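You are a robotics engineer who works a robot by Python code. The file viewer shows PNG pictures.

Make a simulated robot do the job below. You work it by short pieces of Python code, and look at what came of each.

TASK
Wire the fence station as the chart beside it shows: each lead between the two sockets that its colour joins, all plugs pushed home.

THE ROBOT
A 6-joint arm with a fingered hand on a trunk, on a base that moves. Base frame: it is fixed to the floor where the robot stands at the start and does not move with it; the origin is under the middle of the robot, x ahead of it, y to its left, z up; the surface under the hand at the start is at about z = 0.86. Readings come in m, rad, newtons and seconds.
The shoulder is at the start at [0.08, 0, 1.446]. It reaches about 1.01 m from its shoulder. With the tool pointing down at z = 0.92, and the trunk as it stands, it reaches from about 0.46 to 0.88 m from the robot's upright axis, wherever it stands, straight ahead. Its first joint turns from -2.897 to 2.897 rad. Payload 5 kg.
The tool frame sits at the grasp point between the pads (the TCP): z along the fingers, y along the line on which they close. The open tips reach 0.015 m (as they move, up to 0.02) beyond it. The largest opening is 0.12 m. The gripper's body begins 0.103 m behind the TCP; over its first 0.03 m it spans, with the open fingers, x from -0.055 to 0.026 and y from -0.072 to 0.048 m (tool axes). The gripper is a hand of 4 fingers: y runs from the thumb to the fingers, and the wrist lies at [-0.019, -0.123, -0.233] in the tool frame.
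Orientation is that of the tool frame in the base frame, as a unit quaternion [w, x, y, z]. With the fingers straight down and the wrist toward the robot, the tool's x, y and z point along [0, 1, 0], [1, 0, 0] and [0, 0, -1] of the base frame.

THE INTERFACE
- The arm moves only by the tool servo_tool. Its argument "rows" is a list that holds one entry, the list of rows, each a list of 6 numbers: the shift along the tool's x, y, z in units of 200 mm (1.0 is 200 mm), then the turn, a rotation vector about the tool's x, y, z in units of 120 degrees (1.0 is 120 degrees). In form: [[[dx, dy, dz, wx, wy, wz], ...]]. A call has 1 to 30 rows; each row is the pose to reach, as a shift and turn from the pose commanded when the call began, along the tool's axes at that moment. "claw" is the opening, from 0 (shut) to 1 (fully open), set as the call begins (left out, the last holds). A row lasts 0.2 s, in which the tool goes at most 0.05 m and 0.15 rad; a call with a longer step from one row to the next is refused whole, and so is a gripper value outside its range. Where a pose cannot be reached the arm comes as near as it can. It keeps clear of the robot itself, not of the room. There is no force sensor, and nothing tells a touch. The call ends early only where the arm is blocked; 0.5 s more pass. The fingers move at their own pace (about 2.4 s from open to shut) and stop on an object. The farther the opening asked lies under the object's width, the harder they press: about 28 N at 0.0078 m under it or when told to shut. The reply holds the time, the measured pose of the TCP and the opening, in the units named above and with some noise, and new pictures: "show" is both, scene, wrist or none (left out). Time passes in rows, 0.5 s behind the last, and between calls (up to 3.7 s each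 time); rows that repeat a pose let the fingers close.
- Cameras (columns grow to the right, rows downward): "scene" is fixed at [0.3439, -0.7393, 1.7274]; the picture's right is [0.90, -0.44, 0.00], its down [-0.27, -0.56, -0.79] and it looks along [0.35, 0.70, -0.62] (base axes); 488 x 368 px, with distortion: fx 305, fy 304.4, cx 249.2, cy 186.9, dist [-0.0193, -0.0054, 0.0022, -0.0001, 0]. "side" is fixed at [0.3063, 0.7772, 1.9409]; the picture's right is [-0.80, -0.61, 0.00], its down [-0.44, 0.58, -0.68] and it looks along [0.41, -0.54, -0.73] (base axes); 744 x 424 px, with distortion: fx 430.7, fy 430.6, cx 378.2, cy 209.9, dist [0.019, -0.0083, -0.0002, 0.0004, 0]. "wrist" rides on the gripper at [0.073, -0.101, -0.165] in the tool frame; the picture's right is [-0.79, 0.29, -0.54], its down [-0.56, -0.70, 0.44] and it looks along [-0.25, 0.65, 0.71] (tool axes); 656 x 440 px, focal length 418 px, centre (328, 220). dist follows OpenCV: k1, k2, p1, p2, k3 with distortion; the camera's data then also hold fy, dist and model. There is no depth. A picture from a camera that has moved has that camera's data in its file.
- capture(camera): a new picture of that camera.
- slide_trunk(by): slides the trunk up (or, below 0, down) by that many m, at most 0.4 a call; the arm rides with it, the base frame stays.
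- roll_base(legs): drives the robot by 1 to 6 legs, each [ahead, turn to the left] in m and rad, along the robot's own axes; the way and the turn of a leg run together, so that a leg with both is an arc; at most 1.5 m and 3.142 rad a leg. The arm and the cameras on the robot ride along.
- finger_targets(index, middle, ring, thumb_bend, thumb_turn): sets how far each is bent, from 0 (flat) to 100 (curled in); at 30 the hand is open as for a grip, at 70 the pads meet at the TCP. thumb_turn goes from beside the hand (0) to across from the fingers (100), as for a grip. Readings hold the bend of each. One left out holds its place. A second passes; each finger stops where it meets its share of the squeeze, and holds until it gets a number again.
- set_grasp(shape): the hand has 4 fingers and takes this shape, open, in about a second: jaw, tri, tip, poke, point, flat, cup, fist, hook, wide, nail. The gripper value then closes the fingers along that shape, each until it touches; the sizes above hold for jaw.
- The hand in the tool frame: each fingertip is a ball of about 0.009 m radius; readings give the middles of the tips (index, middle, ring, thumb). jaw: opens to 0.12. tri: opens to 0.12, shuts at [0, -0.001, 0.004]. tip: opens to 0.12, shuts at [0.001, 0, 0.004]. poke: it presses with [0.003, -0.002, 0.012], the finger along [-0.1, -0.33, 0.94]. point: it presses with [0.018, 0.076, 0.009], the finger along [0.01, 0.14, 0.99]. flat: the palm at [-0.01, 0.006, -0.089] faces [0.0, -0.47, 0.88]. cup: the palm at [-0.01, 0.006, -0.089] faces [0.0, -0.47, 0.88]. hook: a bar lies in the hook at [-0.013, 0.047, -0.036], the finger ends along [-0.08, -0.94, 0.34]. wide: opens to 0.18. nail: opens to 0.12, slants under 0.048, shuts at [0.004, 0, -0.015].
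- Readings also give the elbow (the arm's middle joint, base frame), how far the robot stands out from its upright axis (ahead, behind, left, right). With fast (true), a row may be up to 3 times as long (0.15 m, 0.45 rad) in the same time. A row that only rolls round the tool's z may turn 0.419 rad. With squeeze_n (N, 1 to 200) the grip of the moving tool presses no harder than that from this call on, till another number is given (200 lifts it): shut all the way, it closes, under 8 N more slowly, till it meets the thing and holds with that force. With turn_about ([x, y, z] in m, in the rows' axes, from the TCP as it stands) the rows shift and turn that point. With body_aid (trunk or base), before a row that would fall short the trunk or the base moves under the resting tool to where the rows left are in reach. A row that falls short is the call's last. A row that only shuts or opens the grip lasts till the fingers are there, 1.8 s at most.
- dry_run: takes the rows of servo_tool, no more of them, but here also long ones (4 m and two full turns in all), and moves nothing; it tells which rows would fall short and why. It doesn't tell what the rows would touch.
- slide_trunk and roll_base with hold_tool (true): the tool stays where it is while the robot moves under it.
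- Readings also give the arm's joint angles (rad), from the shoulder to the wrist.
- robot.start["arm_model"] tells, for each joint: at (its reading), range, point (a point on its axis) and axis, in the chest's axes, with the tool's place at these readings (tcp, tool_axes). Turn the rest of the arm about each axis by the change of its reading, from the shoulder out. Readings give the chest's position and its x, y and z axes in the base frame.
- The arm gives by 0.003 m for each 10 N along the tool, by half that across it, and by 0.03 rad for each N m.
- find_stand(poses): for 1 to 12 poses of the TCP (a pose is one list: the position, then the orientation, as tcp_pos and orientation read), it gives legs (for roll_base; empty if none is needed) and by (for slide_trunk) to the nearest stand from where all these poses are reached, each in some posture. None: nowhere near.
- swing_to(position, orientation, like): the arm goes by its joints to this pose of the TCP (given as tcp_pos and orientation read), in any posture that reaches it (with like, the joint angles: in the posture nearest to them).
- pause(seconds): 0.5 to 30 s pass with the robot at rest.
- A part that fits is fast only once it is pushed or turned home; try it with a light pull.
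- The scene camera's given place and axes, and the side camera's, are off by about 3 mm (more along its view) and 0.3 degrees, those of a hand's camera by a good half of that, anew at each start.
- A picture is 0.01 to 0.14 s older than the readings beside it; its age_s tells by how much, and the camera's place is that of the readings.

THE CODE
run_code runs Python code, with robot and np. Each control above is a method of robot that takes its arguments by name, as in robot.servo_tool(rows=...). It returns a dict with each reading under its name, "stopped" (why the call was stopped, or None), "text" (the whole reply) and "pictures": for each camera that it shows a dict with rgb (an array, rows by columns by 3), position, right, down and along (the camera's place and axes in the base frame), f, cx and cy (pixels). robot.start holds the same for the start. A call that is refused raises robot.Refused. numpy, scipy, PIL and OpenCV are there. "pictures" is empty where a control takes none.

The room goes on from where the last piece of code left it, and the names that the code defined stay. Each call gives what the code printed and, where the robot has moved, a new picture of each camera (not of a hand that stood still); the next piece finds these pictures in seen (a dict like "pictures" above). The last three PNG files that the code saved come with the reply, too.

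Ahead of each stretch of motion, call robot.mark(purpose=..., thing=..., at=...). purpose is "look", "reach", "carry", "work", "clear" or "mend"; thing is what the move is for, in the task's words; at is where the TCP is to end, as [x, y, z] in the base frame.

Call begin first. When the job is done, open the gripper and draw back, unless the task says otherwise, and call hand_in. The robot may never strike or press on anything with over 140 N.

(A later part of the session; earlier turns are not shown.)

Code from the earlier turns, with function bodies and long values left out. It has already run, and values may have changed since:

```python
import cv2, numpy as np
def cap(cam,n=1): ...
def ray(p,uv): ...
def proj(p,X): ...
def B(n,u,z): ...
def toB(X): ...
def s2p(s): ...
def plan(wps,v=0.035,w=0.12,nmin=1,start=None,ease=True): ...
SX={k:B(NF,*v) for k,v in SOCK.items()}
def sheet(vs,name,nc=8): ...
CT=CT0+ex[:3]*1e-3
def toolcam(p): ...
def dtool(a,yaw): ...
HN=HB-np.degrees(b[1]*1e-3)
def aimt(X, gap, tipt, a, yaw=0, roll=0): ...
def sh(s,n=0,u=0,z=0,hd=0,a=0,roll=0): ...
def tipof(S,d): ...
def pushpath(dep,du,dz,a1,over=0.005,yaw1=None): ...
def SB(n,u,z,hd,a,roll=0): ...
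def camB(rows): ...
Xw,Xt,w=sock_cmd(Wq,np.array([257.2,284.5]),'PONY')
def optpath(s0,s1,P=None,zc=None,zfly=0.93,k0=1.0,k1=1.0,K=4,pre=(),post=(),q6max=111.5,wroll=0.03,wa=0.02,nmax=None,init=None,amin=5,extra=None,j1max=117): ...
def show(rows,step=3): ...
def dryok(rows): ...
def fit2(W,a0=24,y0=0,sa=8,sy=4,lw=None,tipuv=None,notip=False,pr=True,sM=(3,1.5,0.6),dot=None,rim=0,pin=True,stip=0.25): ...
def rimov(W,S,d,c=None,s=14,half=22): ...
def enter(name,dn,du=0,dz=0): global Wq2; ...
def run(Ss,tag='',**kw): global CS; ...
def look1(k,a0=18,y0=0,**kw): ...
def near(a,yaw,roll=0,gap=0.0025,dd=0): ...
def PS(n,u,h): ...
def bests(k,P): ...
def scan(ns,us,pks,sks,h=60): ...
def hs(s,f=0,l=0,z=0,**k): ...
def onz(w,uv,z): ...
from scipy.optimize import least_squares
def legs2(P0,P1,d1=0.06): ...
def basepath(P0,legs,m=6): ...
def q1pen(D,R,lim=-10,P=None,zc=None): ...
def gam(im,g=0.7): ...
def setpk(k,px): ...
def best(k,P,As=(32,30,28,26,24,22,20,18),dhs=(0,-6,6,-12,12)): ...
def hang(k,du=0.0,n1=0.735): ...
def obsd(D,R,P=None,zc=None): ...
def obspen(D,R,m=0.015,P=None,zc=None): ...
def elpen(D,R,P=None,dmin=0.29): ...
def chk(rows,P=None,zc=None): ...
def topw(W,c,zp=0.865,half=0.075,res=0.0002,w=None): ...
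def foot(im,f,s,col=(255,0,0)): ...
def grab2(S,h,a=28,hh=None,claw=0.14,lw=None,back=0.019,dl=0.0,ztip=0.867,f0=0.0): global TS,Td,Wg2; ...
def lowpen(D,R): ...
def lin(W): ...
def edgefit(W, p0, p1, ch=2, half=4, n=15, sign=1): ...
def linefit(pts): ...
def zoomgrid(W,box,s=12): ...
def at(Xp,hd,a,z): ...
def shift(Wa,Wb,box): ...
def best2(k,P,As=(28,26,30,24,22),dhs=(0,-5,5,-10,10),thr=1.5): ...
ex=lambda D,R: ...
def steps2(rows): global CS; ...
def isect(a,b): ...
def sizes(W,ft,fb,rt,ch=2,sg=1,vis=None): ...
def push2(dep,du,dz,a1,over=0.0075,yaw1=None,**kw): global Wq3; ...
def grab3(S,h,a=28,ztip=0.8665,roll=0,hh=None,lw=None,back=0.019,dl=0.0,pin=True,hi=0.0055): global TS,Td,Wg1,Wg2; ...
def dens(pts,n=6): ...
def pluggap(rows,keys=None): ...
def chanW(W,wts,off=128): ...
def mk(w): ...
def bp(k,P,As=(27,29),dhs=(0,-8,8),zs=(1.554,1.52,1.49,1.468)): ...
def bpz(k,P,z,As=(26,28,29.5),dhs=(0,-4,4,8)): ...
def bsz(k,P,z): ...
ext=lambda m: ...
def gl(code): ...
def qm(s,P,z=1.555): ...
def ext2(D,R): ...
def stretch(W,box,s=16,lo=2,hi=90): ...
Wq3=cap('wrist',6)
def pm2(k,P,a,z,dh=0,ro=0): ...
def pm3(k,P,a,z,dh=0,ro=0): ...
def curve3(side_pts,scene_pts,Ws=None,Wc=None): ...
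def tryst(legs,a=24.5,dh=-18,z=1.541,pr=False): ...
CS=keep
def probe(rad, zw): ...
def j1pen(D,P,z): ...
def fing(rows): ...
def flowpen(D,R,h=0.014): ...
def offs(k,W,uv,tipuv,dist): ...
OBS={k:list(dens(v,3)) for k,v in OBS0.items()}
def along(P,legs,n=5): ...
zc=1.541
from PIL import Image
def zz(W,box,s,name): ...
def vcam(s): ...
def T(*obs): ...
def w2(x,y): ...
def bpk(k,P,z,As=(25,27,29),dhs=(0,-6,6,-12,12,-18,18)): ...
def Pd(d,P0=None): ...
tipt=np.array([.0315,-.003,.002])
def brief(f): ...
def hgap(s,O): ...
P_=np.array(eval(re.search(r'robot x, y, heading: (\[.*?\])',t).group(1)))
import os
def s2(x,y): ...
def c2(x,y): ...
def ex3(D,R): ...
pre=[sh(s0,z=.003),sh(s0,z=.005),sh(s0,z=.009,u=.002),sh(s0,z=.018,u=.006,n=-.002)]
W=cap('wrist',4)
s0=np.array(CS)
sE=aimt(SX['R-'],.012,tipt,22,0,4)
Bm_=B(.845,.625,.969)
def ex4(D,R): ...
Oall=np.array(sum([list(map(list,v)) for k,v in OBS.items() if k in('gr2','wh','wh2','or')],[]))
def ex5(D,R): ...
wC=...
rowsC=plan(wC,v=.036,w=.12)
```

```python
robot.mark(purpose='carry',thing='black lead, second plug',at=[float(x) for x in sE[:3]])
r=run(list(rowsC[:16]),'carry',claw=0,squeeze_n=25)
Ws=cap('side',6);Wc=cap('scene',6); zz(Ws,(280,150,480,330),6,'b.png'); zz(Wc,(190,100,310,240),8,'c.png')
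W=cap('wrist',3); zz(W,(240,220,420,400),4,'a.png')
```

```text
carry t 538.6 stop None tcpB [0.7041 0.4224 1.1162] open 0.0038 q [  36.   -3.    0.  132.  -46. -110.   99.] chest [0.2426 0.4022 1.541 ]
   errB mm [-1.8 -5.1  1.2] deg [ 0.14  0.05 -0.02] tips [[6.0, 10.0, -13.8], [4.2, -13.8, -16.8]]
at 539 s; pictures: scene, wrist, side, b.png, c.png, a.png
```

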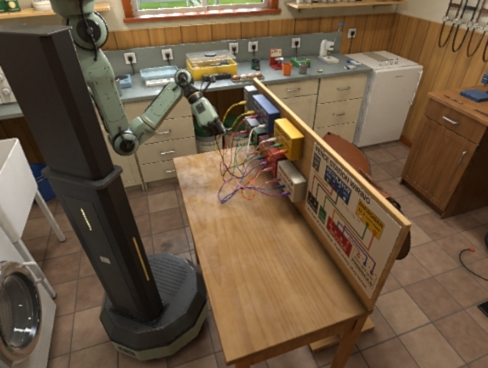

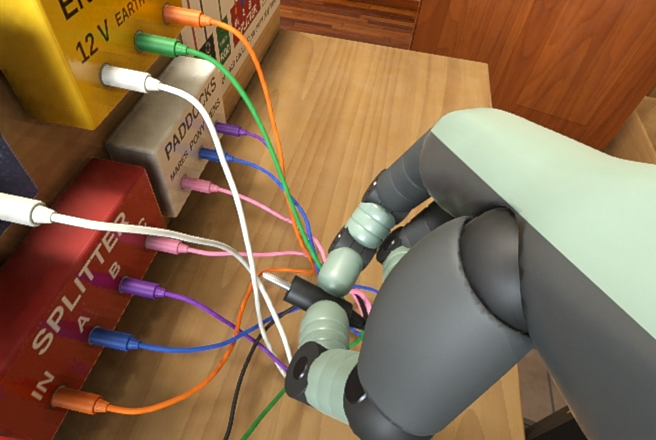

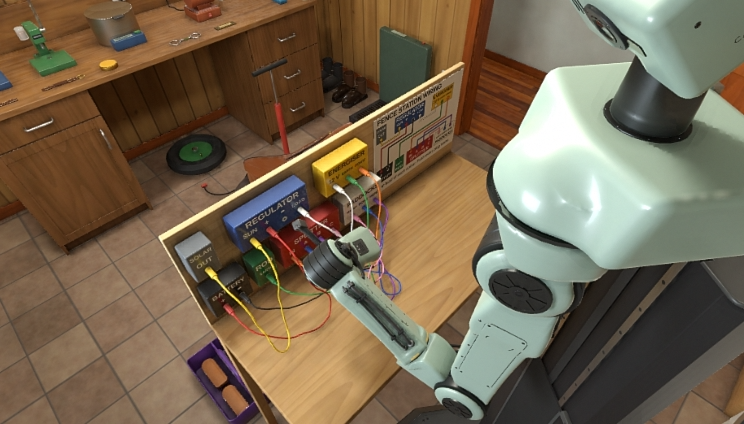

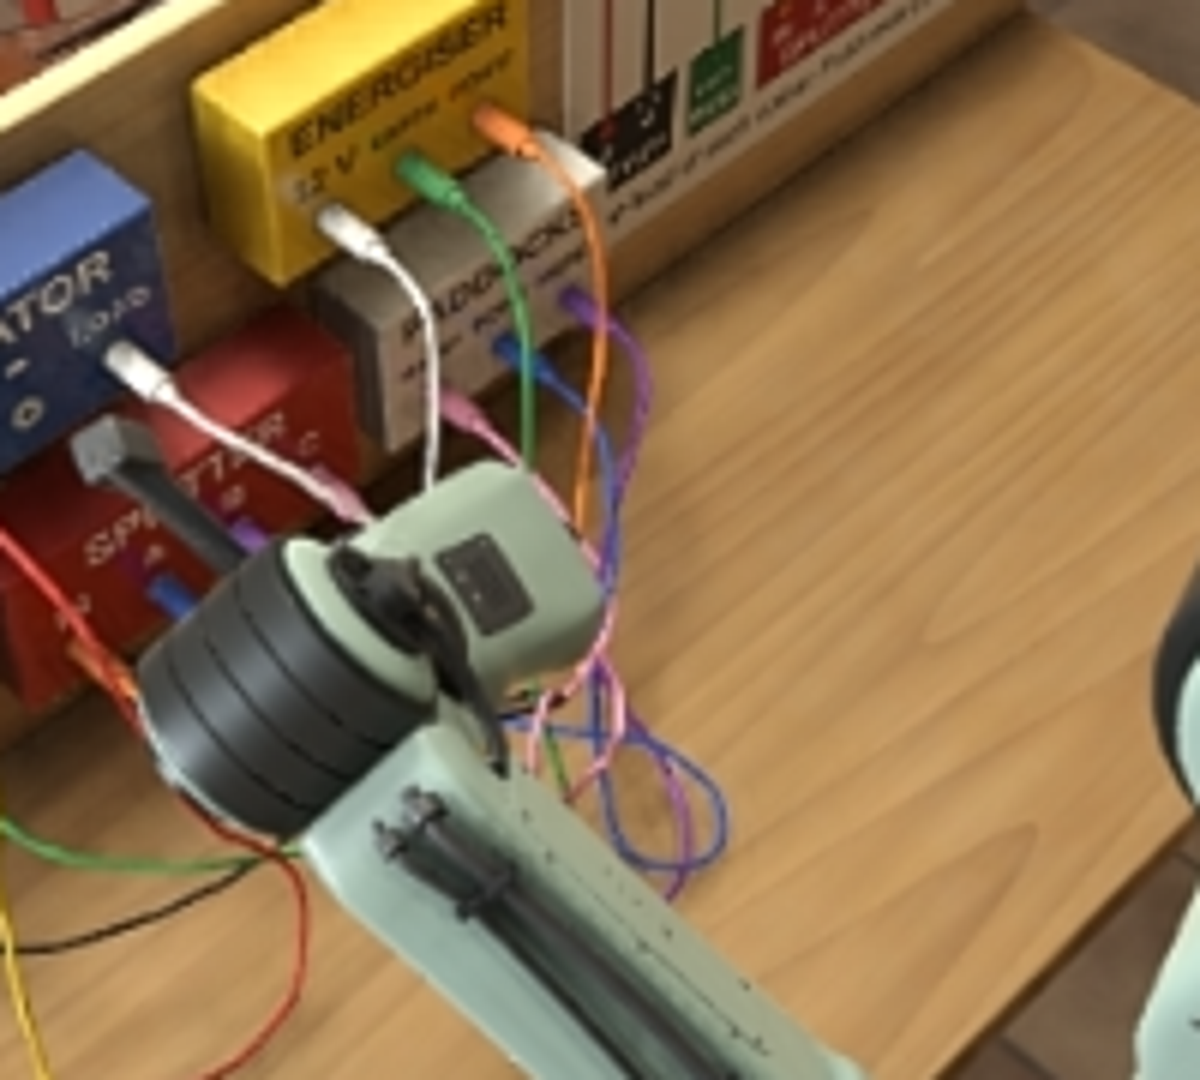

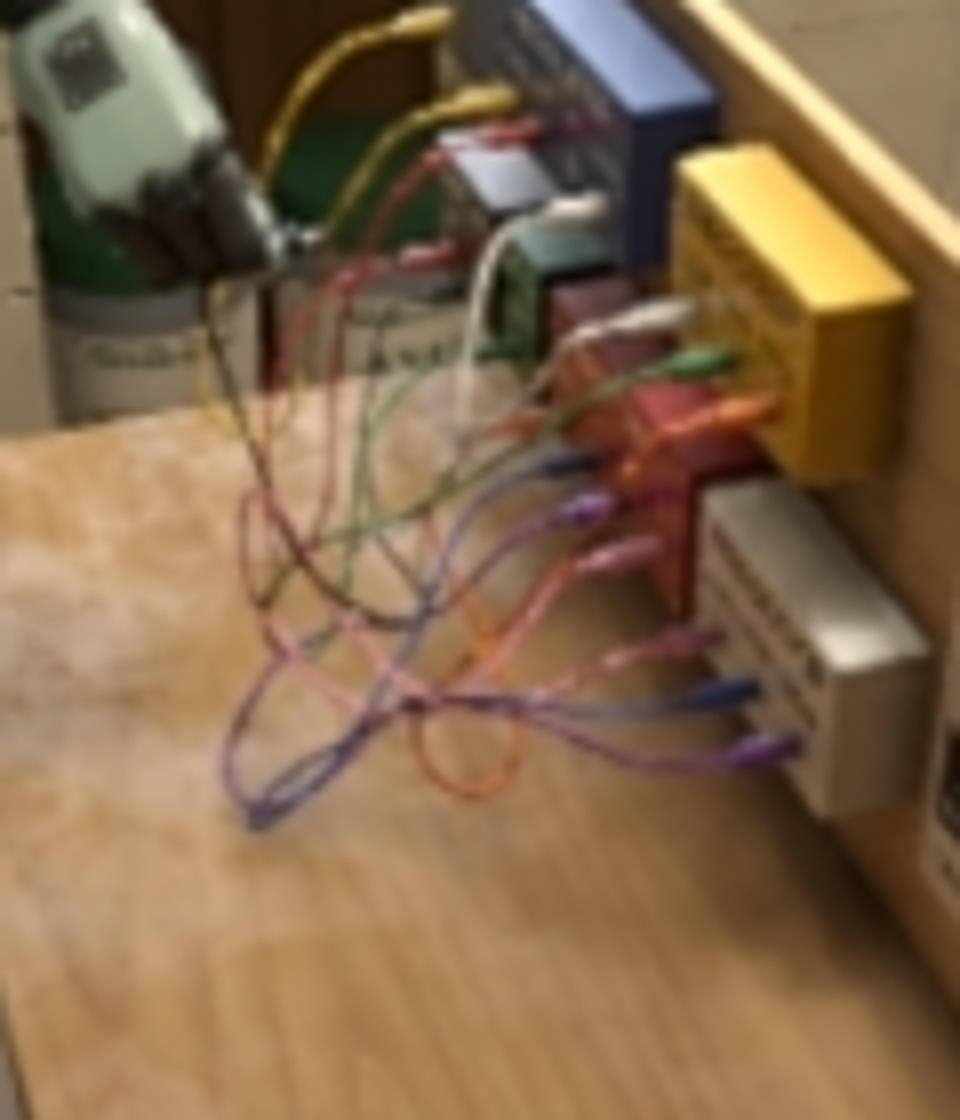

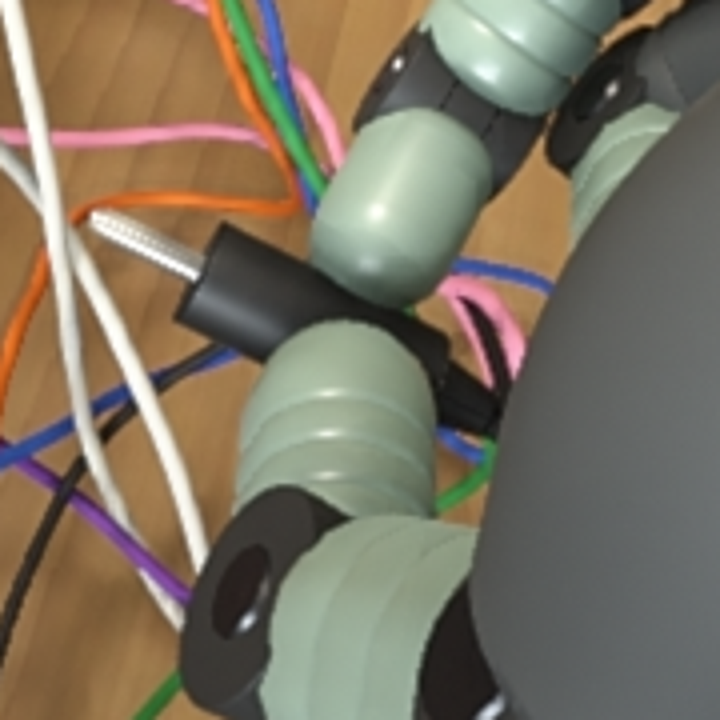

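```python
sE=aimt(SX['R-'],.013,np.array([.033,-.002,-.002]),21,0,4)
rows=plan([SB(.745,.45,1.121,-2+HN,28,3),sh(sE,n=-.04,z=.002,a=3),sE],v=.03,w=.1)
print(len(rows),steps2(rows)); chk(rows,P_,zc); ok=dryok(rows)
if ok:
    r=run(rows,'carry',claw=0,squeeze_n=25)
    look1('R-',16,0,dot=-.1,stip=.5)
    Wl=cap('wrist',8)
    im=zoomgrid(Wl,(222,245,330,320),11)
    if im is not None: (im if isinstance(im,Image.Image) else Image.fromarray(im)).save('a.png')
```

```text
7 [0.0253 0.0398]
rows 7 joint margin 4.9(row 0) hand 34 cam 106 wrist 195 | over table hand 287 cam 442 q [  35.   -1.    0.  108.  -46. -110.   91.] [  40.   18.    0.  130.  -39. -109.   99.]
cord gap mm [89, 72, 51, 32, 23, 17, 14]
margins [5, 5, 5, 5, 5, 6, 6] steps [0.025 0.04 ]
carry t 541.2 stop None tcpB [0.8421 0.4556 1.1171] open 0.004 q [  40.   18.    0.  108.  -39. -109.   91.] chest [0.243  0.4028 1.541 ]
   errB mm [-1.3 -0.2  1.8] deg [ 0.23 -0.21 -0.07] tips [[6.0, 10.0, -13.8], [4.2, -15.2, -16.5]]
hand: x [2.99 0.75 1.16 9.93 2.51] dot -0.099 tip [35.  -0.9 -3.2] dist 193.2 e 1.88 tipuv [262.3 273.6]
ring [241.4 270.8] 24.1
sock in tool [43.7 -1.9  4.9] dist 198.0 vs map [-1.1  1.2 -0.8] act-cmd [-0.5  1.2  1.8]
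socket-tip [11.   1.3 -4.4]
plug in world: left -3.4 up 10.8
at 541 s; pictures: scene, wrist, side, q.png, t.png, a.png
```

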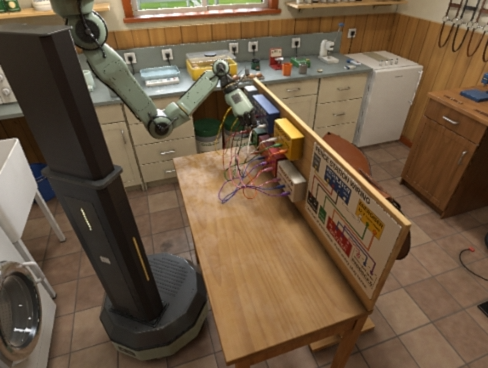

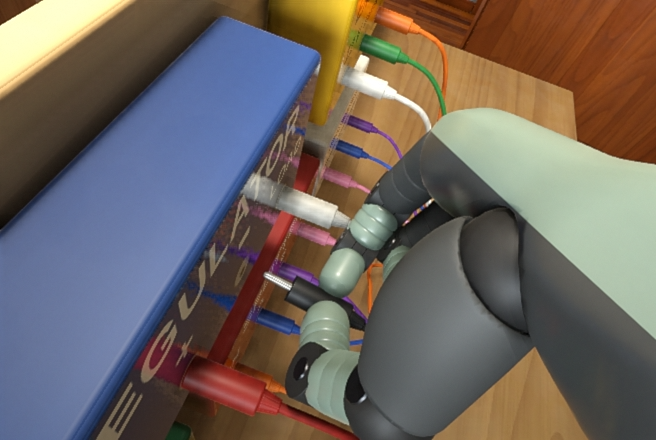

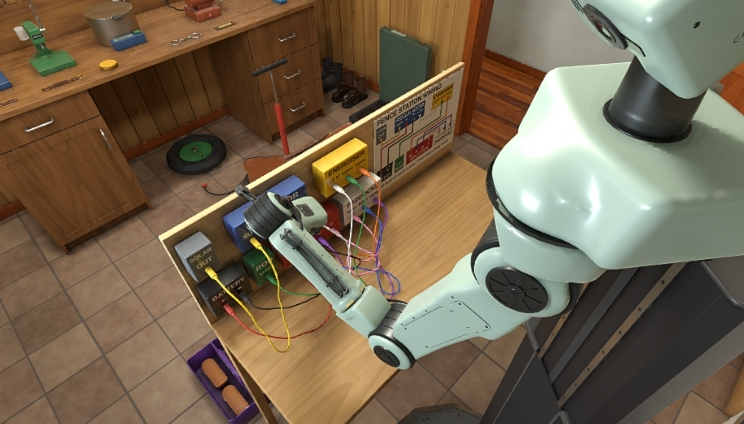

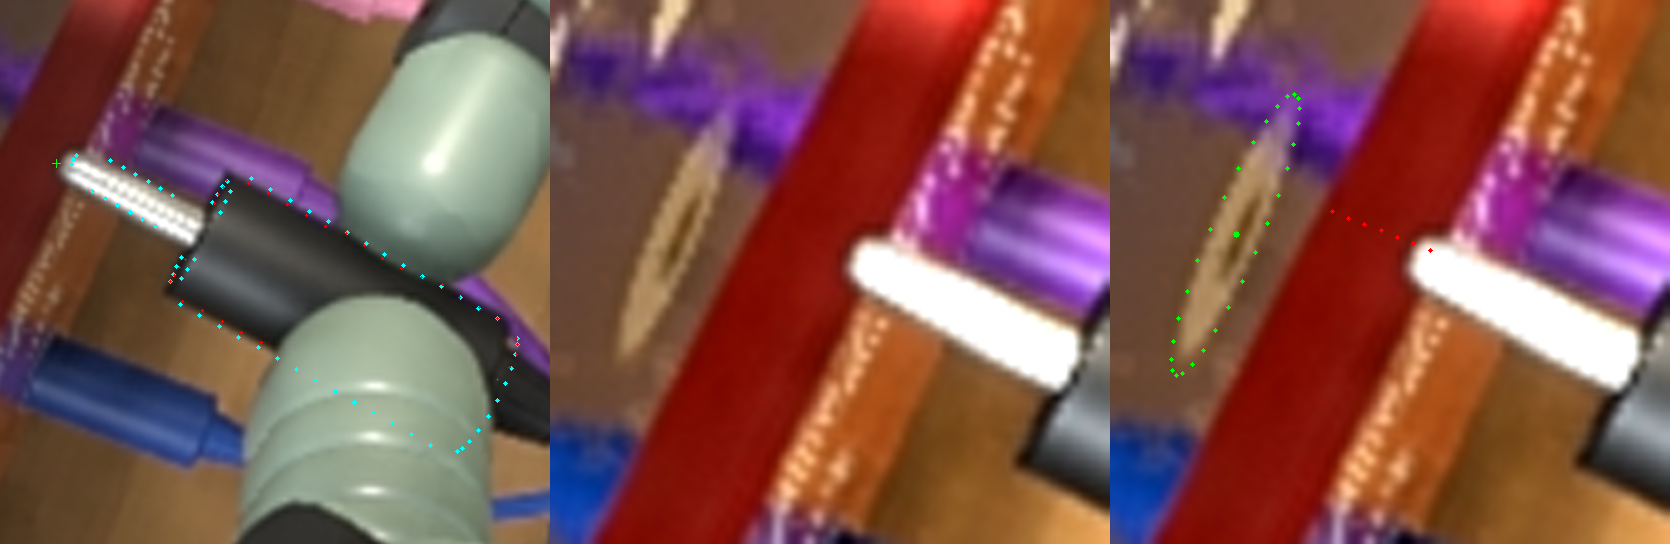

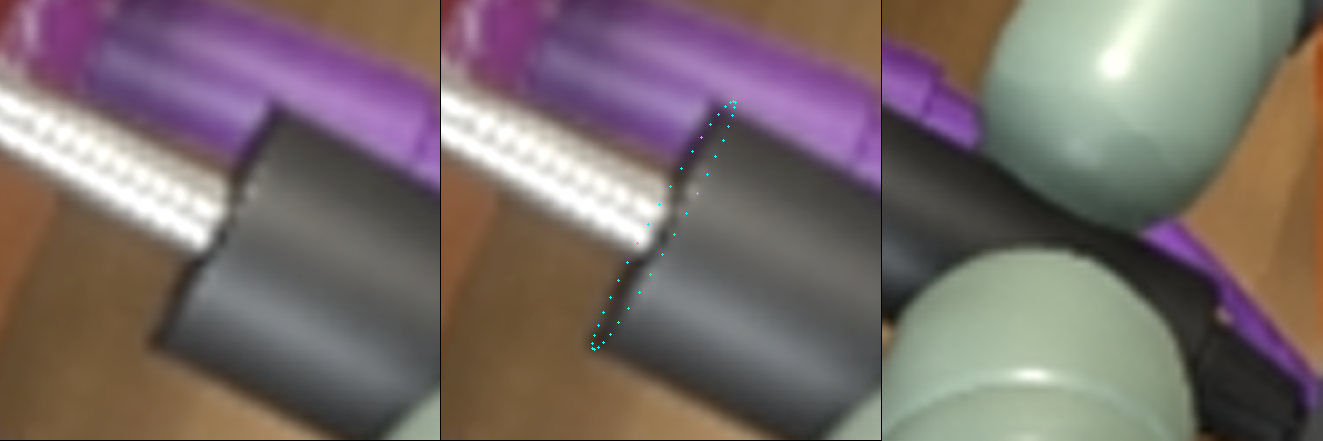

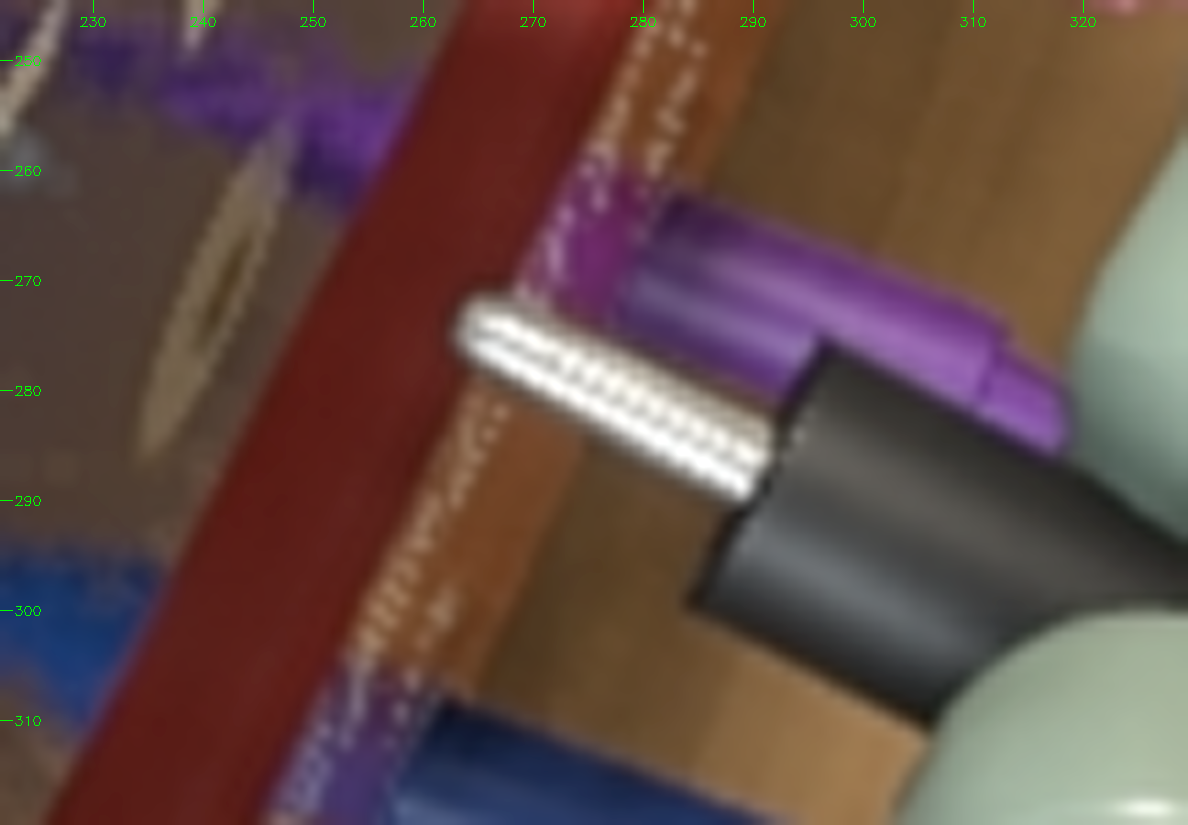

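```python
vs=[];vs2=[]
p=toolcam(Wl)
for dt in (-.09,-.06,-.03,0):
    S_,d_,x,im=fit2(Wl,14.5+dt*45,5+dt*28,dot=dt,stip=.4,tipuv=(262.5,273.6))
    c=np.array([291.,288.]); c2_=np.array([347.,313.])
    a_,b_=rimov(Wl,S_,d_,c,s=10,half=20); vs.append(b_)
    a2,b2=rimov(Wl,S_-.03*d_,d_,c2_,s=10,half=20); vs2.append(b2)
sheet([a_]+vs+[a2]+vs2,'t.png',5)
for a in (12,14,16):
  for ro in (0,4):
    print(a,ro,[round(float(qm(aimt(SX['R-'],.002,np.array([.034,0,-.002]),a,4,ro),P_,z)[0]),1) for z in (1.541,1.558)])
```

```text
hand: x [ 3.    0.6   0.87 10.44  2.76] dot -0.089 tip [35.1 -0.9 -3.2] dist 193.2 e 1.92 tipuv [262.5 273.6]
hand: x [ 3.06  0.63  0.91 11.86  3.66] dot -0.059 tip [34.9 -0.4 -2.4] dist 194.2 e 1.86 tipuv [262.5 273.6]
hand: x [ 3.16  0.67  0.95 13.29  4.56] dot -0.029 tip [34.8  0.2 -1.5] dist 195.2 e 1.81 tipuv [262.5 273.6]
hand: x [ 3.29  0.76  1.04 14.7   5.4 ] dot 0.000 tip [34.6  0.7 -0.7] dist 196.2 e 1.77 tipuv [262.5 273.6]
12 0 [2.3, 4.2]
12 4 [1.2, 3.2]
14 0 [3.8, 5.7]
14 4 [2.6, 4.7]
16 0 [5.4, 7.3]
16 4 [4.2, 6.2]
at 541 s; pictures: t.png
```

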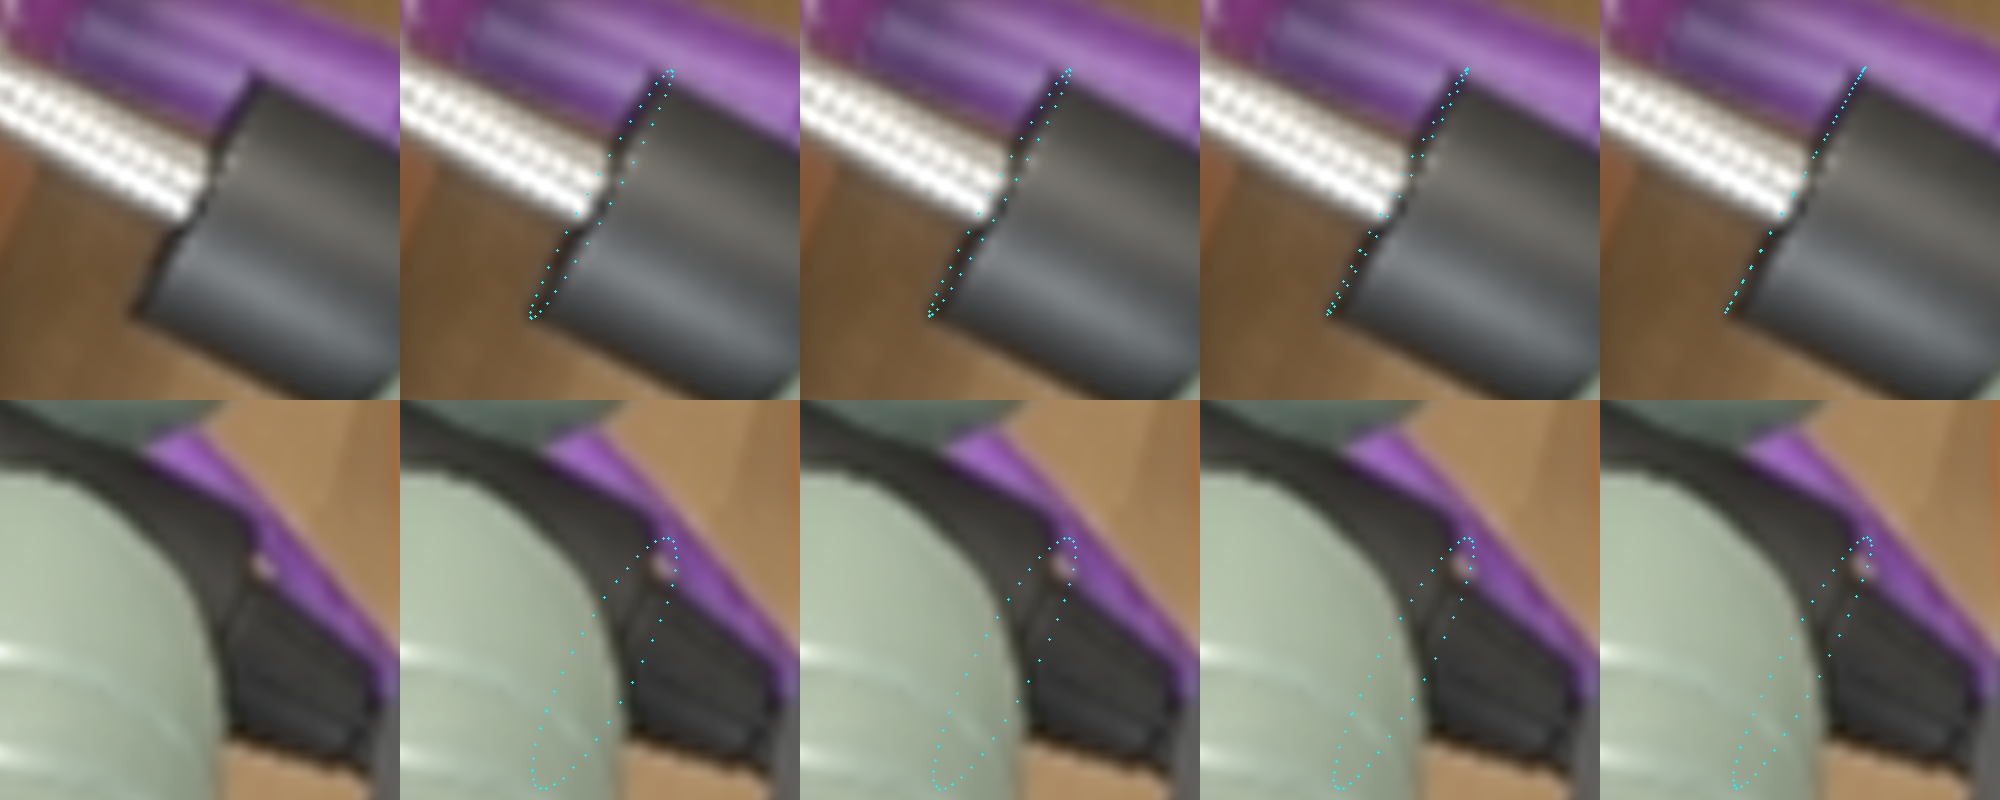

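```python
vs=[];vs2=[]
for lw in (None,.6,1.0,2.0):
    S_,d_,x,im=fit2(Wl,12.5,4,dot=-.05,stip=.25,tipuv=(262.5,273.6),lw=lw)
    print(proj(p,S_+.0135*d_),proj(p,S_))
    a_,b_=rimov(Wl,S_,d_,c,s=10,half=20); vs.append(b_)
    a2,b2=rimov(Wl,S_-.03*d_,d_,c2_,s=10,half=20); vs2.append(b2)
sheet([a_]+vs+[a2]+vs2,'t.png',5)
```

```text
hand: x [ 3.48  0.52  0.54 12.23  3.91] dot -0.049 tip [35.4 -0.3 -2.3] dist 194.1 e 1.94 tipuv [262.5 273.6]
[[264.3655 272.0561]] [[290.0956 286.6841]]
hand: x [ 3.6   0.92  0.9  12.33  3.71] dot -0.049 tip [35.3 -0.  -1.9] dist 194.6 e 1.66 tipuv [262.5 273.6]
[[264.3162 271.9424]] [[290.0336 286.4327]]
hand: x [ 3.61  0.91  0.86 12.34  3.68] dot -0.049 tip [35.4 -0.1 -1.9] dist 194.6 e 1.62 tipuv [262.5 273.6]
[[264.2709 271.9443]] [[290.0015 286.4243]]
hand: x [ 3.63  0.92  0.99 12.41  3.55] dot -0.049 tip [35.3 -0.1 -1.8] dist 194.7 e 1.62 tipuv [262.5 273.6]
[[264.1291 272.218 ]] [[289.8856 286.6223]]
at 541 s; pictures: t.png
```

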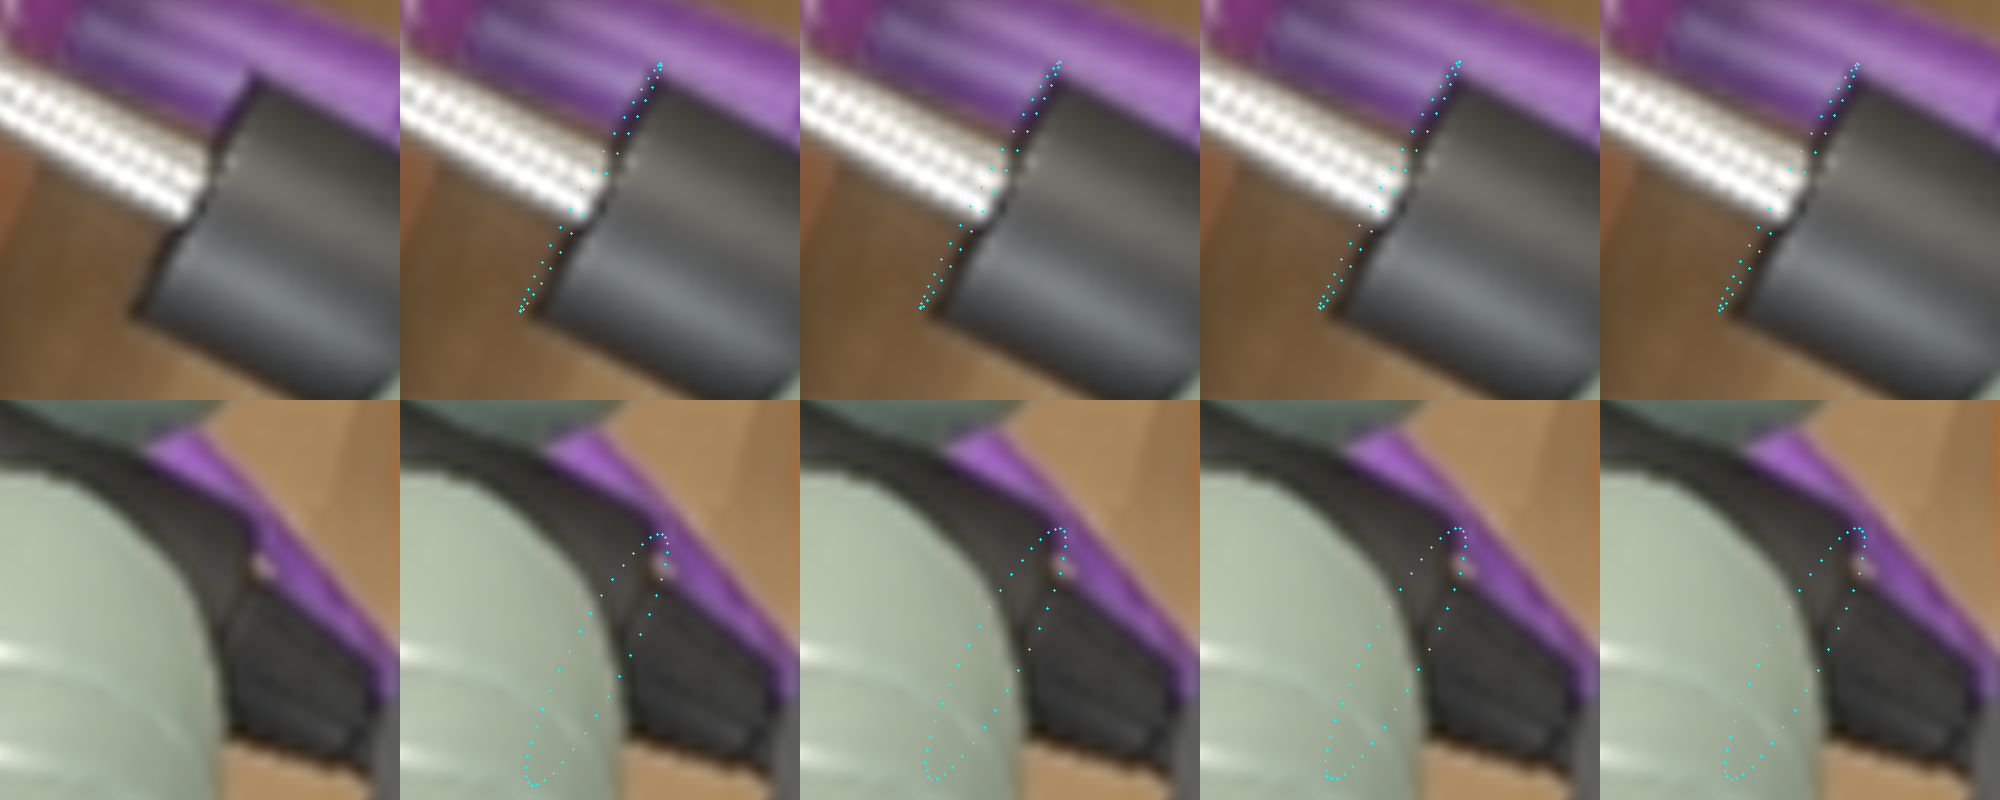

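```python
look1('R-',13,3,dot=-.05,stip=.25,uv=(241.2,270.8),W=Wl,tipuv=(262.5,273.6),lw=1.0)
p=toolcam(Wl)
rt=np.ravel(ray(p,(262.5,273.6))); rt/=np.linalg.norm(rt); tp=p['position']+rt*.1962
def fr(x):
    d=dtool(*x); S=tp-.0135*d; a=proj(p,S)[0]; b=proj(p,S-.03*d)[0]
    v=(S-p['position']); v/=np.linalg.norm(v)
    return [np.degrees(np.arctan2(*(b-a)[::-1]))-27.2,(d@v+.05)*60]
o=least_squares(fr,[13,3]); print(o.x,o.fun,tp*1e3,np.linalg.norm(CT-p['position']))
Hd=dtool(*o.x); HS=tp-.0135*Hd; print(proj(p,HS),tipof(HS,Hd)*1e3,(HS-.018*Hd)*1e3)
for f in ('q.png','t.png'):
    if os.path.exists(f): os.remove(f)
s1=aimt(Xw,.003,tp,15.5,2,4); rows=plan([s1],v=.005,w=.05); chk(rows,P_,zc); camB(rows)
```

```text
hand: x [ 3.61  0.91  0.86 12.34  3.67] dot -0.049 tip [35.4 -0.1 -1.9] dist 194.6 e 1.62 tipuv [262.5 273.6]
sock in tool [43.7 -2.   4.9] dist 198.0 vs map [-1.   1.2 -0.8] act-cmd [-0.5  1.2  1.8]
socket-tip [10.3  2.1 -3.3]
plug in world: left -4.4 up 8.3
[13.2533  1.7582] [-0.  0.] [35.3171 -0.1246  0.007 ] 0.0
[[288.5748 287.0006]] [35.3171 -0.1246  0.007 ] [ 4.6705 -1.091  -7.2112]
rows 4 joint margin 2.8(row 3) hand 24 cam 93 wrist 187 | over table hand 298 cam 443 q [  40.   19.    0.  104.  -39. -112.   86.] [  41.   22.    0.  107.  -38. -110.   90.]
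cord gap mm [14, 13, 13, 13]
margins [5, 4, 3, 3] steps [0.002 0.036]
cam n max 0.873 at [0.873  0.5443 1.3017]
at 541 s; pictures: none, as the robot has not moved
```

```python
near(15.5,2,4,gap=.003,dd=0)
cap('wrist');Wl=cap('wrist',8)
im=zoomgrid(Wl,(238,248,330,313),13)
if im is not None: (im if isinstance(im,Image.Image) else Image.fromarray(im)).save('a.png')
```

```text
rows 4 joint margin 2.7(row 3) hand 24 cam 93 wrist 187 | over table hand 298 cam 443 q [  40.   19.    0.  105.  -39. -112.   86.] [  41.   21.    0.  107.  -38. -110.   90.]
near t 542.5 stop None tcpB [0.8489 0.4533 1.118 ] open 0.0044 q [  41.   21.    0.  105.  -38. -112.   86.] chest [0.2431 0.4026 1.541 ]
   errB mm [-0.1 -3.   1. ] deg [ 0.24 -0.06 -0.01] tips [[6.0, 10.0, -13.8], [4.2, -15.2, -16.5]]
at 542 s; pictures: scene, wrist, side, a.png
```

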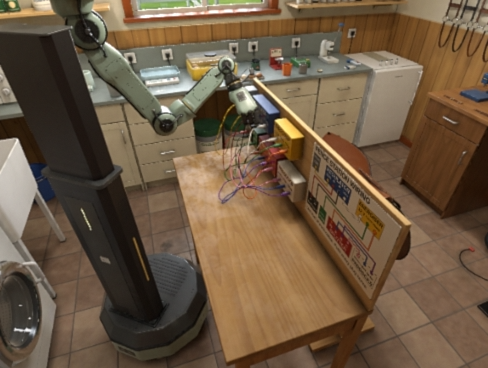

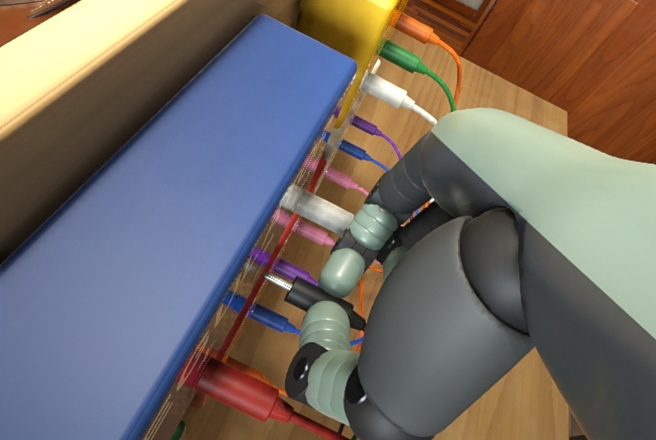

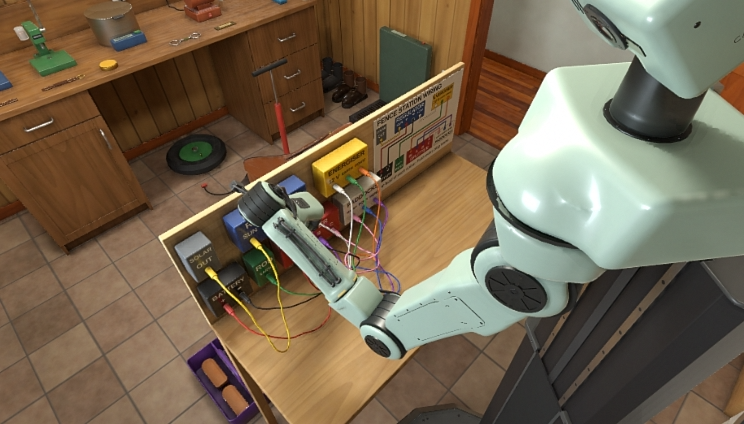

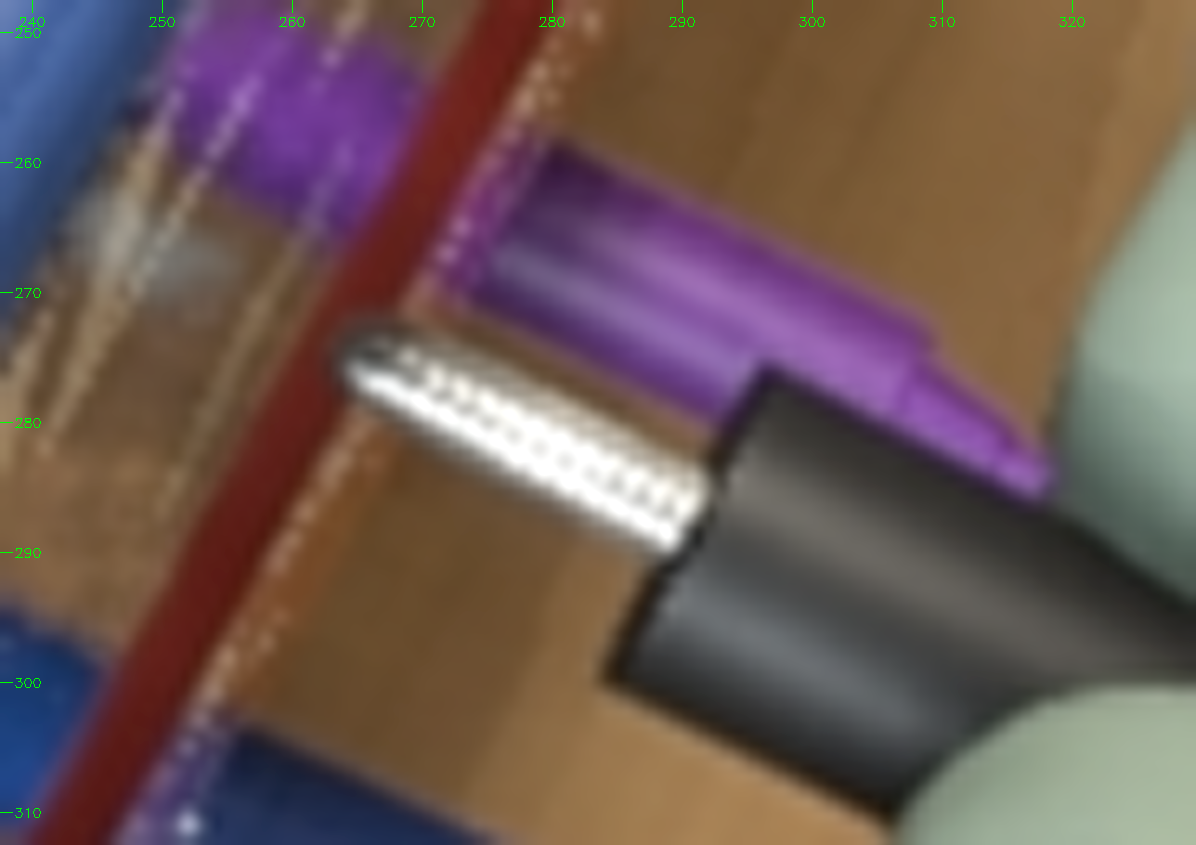

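```python
offs('R-',Wl,(257.0,272.9),(262.9,274.2),196.2)
offs('R-',Wl,(257.0,272.9),(262.9,274.2),197)
```

```text
sock in tool [37.7 -1.3  0.1] dist 195.2 vs map [-0.8  1.1 -0.6] act-cmd [ 0.4 -0.2  1.4]
socket-tip [2.6 1.1 0.8]
sock in tool [37.7 -1.3  0.1] dist 195.2 vs map [-0.8  1.1 -0.6] act-cmd [ 0.4 -0.2  1.4]
socket-tip [2.6 1.5 1.5]
at 542 s; pictures: none, as the robot has not moved
```

```python
Wq=Wl
enter('black lead, second plug',.0056,du=.001,dz=.0005)
Wl=cap('wrist',8)
im=zoomgrid(Wl,(238,248,330,313),13)
if im is not None: (im if isinstance(im,Image.Image) else Image.fromarray(im)).save('a.png')
```

```text
enter t 543.6 stop None tcpB [0.8528 0.4557 1.1188] open 0.0045 q [  41.   22.    0.  104.  -38. -112.   86.] chest [0.2427 0.4026 1.541 ]
   errB mm [-1.8 -1.6  1.3] deg [ 0.24 -0.06 -0.01] tips [[6.0, 10.0, -13.8], [4.2, -15.2, -16.5]]
act-cmd [-0.4  0.7  1.2]
at 544 s; pictures: scene, wrist, side, q.png, a.png
```

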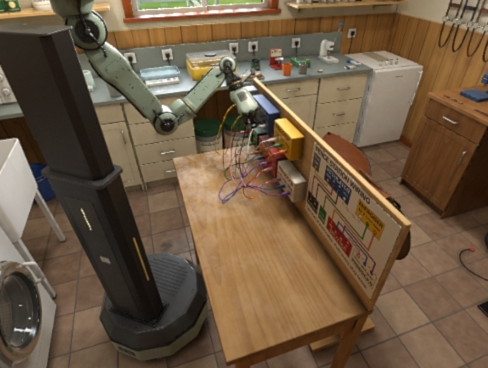

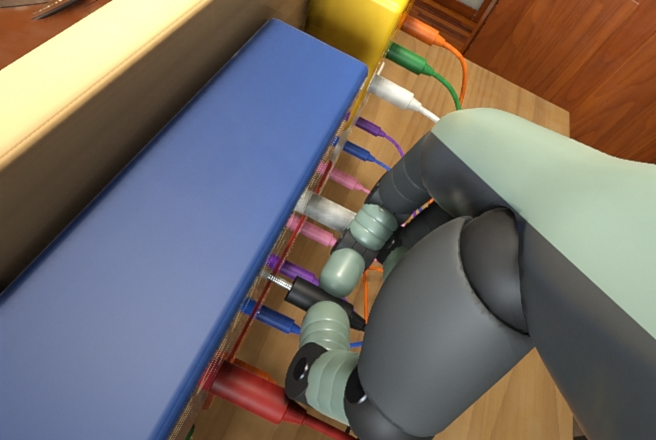

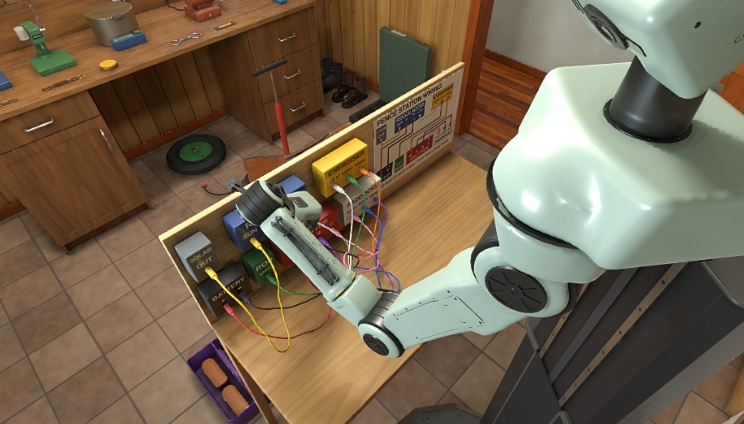

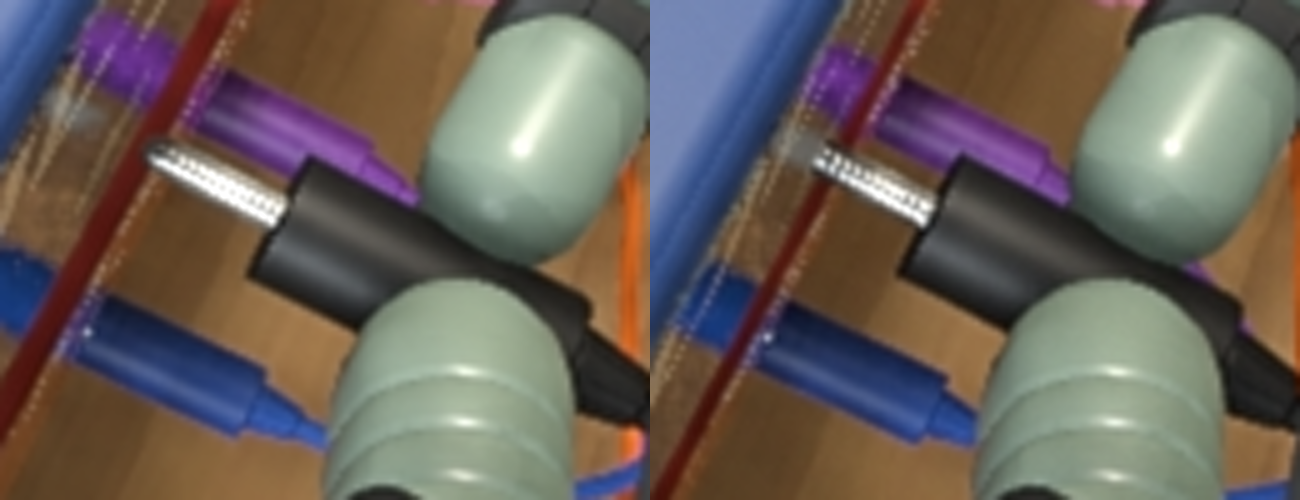

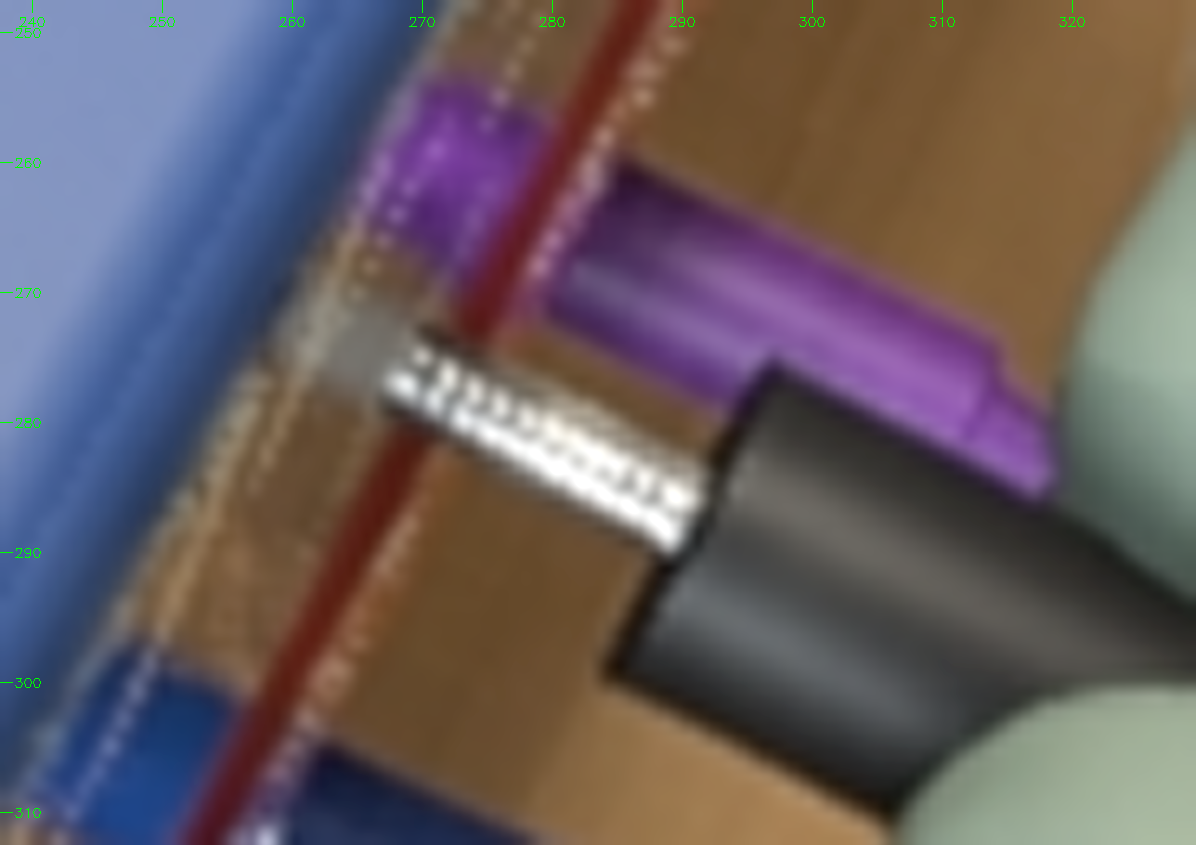

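```python
rows=pushpath(.002,0,.0008,20,over=.0115,yaw1=0); chk(rows,P_,zc); camB(rows); print(np.round(toB(rows[-1][:3]),4))
push2(.002,0,.0008,20,over=.0115,yaw1=0,claw=0,squeeze_n=29)
im=zoomgrid(Wq3,(270,255,362,325),13)
if im is not None: (im if isinstance(im,Image.Image) else Image.fromarray(im)).save('a.png')
```

```text
rows 6 joint margin 3.4(row 0) hand 0 cam 86 wrist 173 | over table hand 300 cam 444 q [  41.   22.    0.  101.  -39. -112.   87.] [  41.   23.    0.  103.  -38. -108.   92.]
cord gap mm [15, 15, 15, 15, 16, 16]
margins [3, 4, 5, 6, 7, 7] steps [0.005 0.024]
cam n max 0.891 at [0.8914 0.5442 1.3047]
[0.8784 0.4571 1.1185]
rows 6 joint margin 3.3(row 0) hand 0 cam 86 wrist 173 | over table hand 300 cam 444 q [  41.   22.    0.  101.  -39. -112.   87.] [  41.   23.    0.  103.  -38. -108.   91.]
cam n max 0.891 at [0.8914 0.5442 1.3047]
push t 545.1 stop None tcpB [0.8712 0.4562 1.1198] open 0.0044 q [  41.   23.    0.  102.  -39. -108.   91.] chest [0.2379 0.4028 1.5426]
   errB mm [-7.2 -1.   1.3] deg [ 0.04 -0.05 -0.12] tips [[5.0, 11.5, -13.9], [1.9, -13.7, -17.8]]
at 545 s; pictures: scene, wrist, side, q.png, a.png
```

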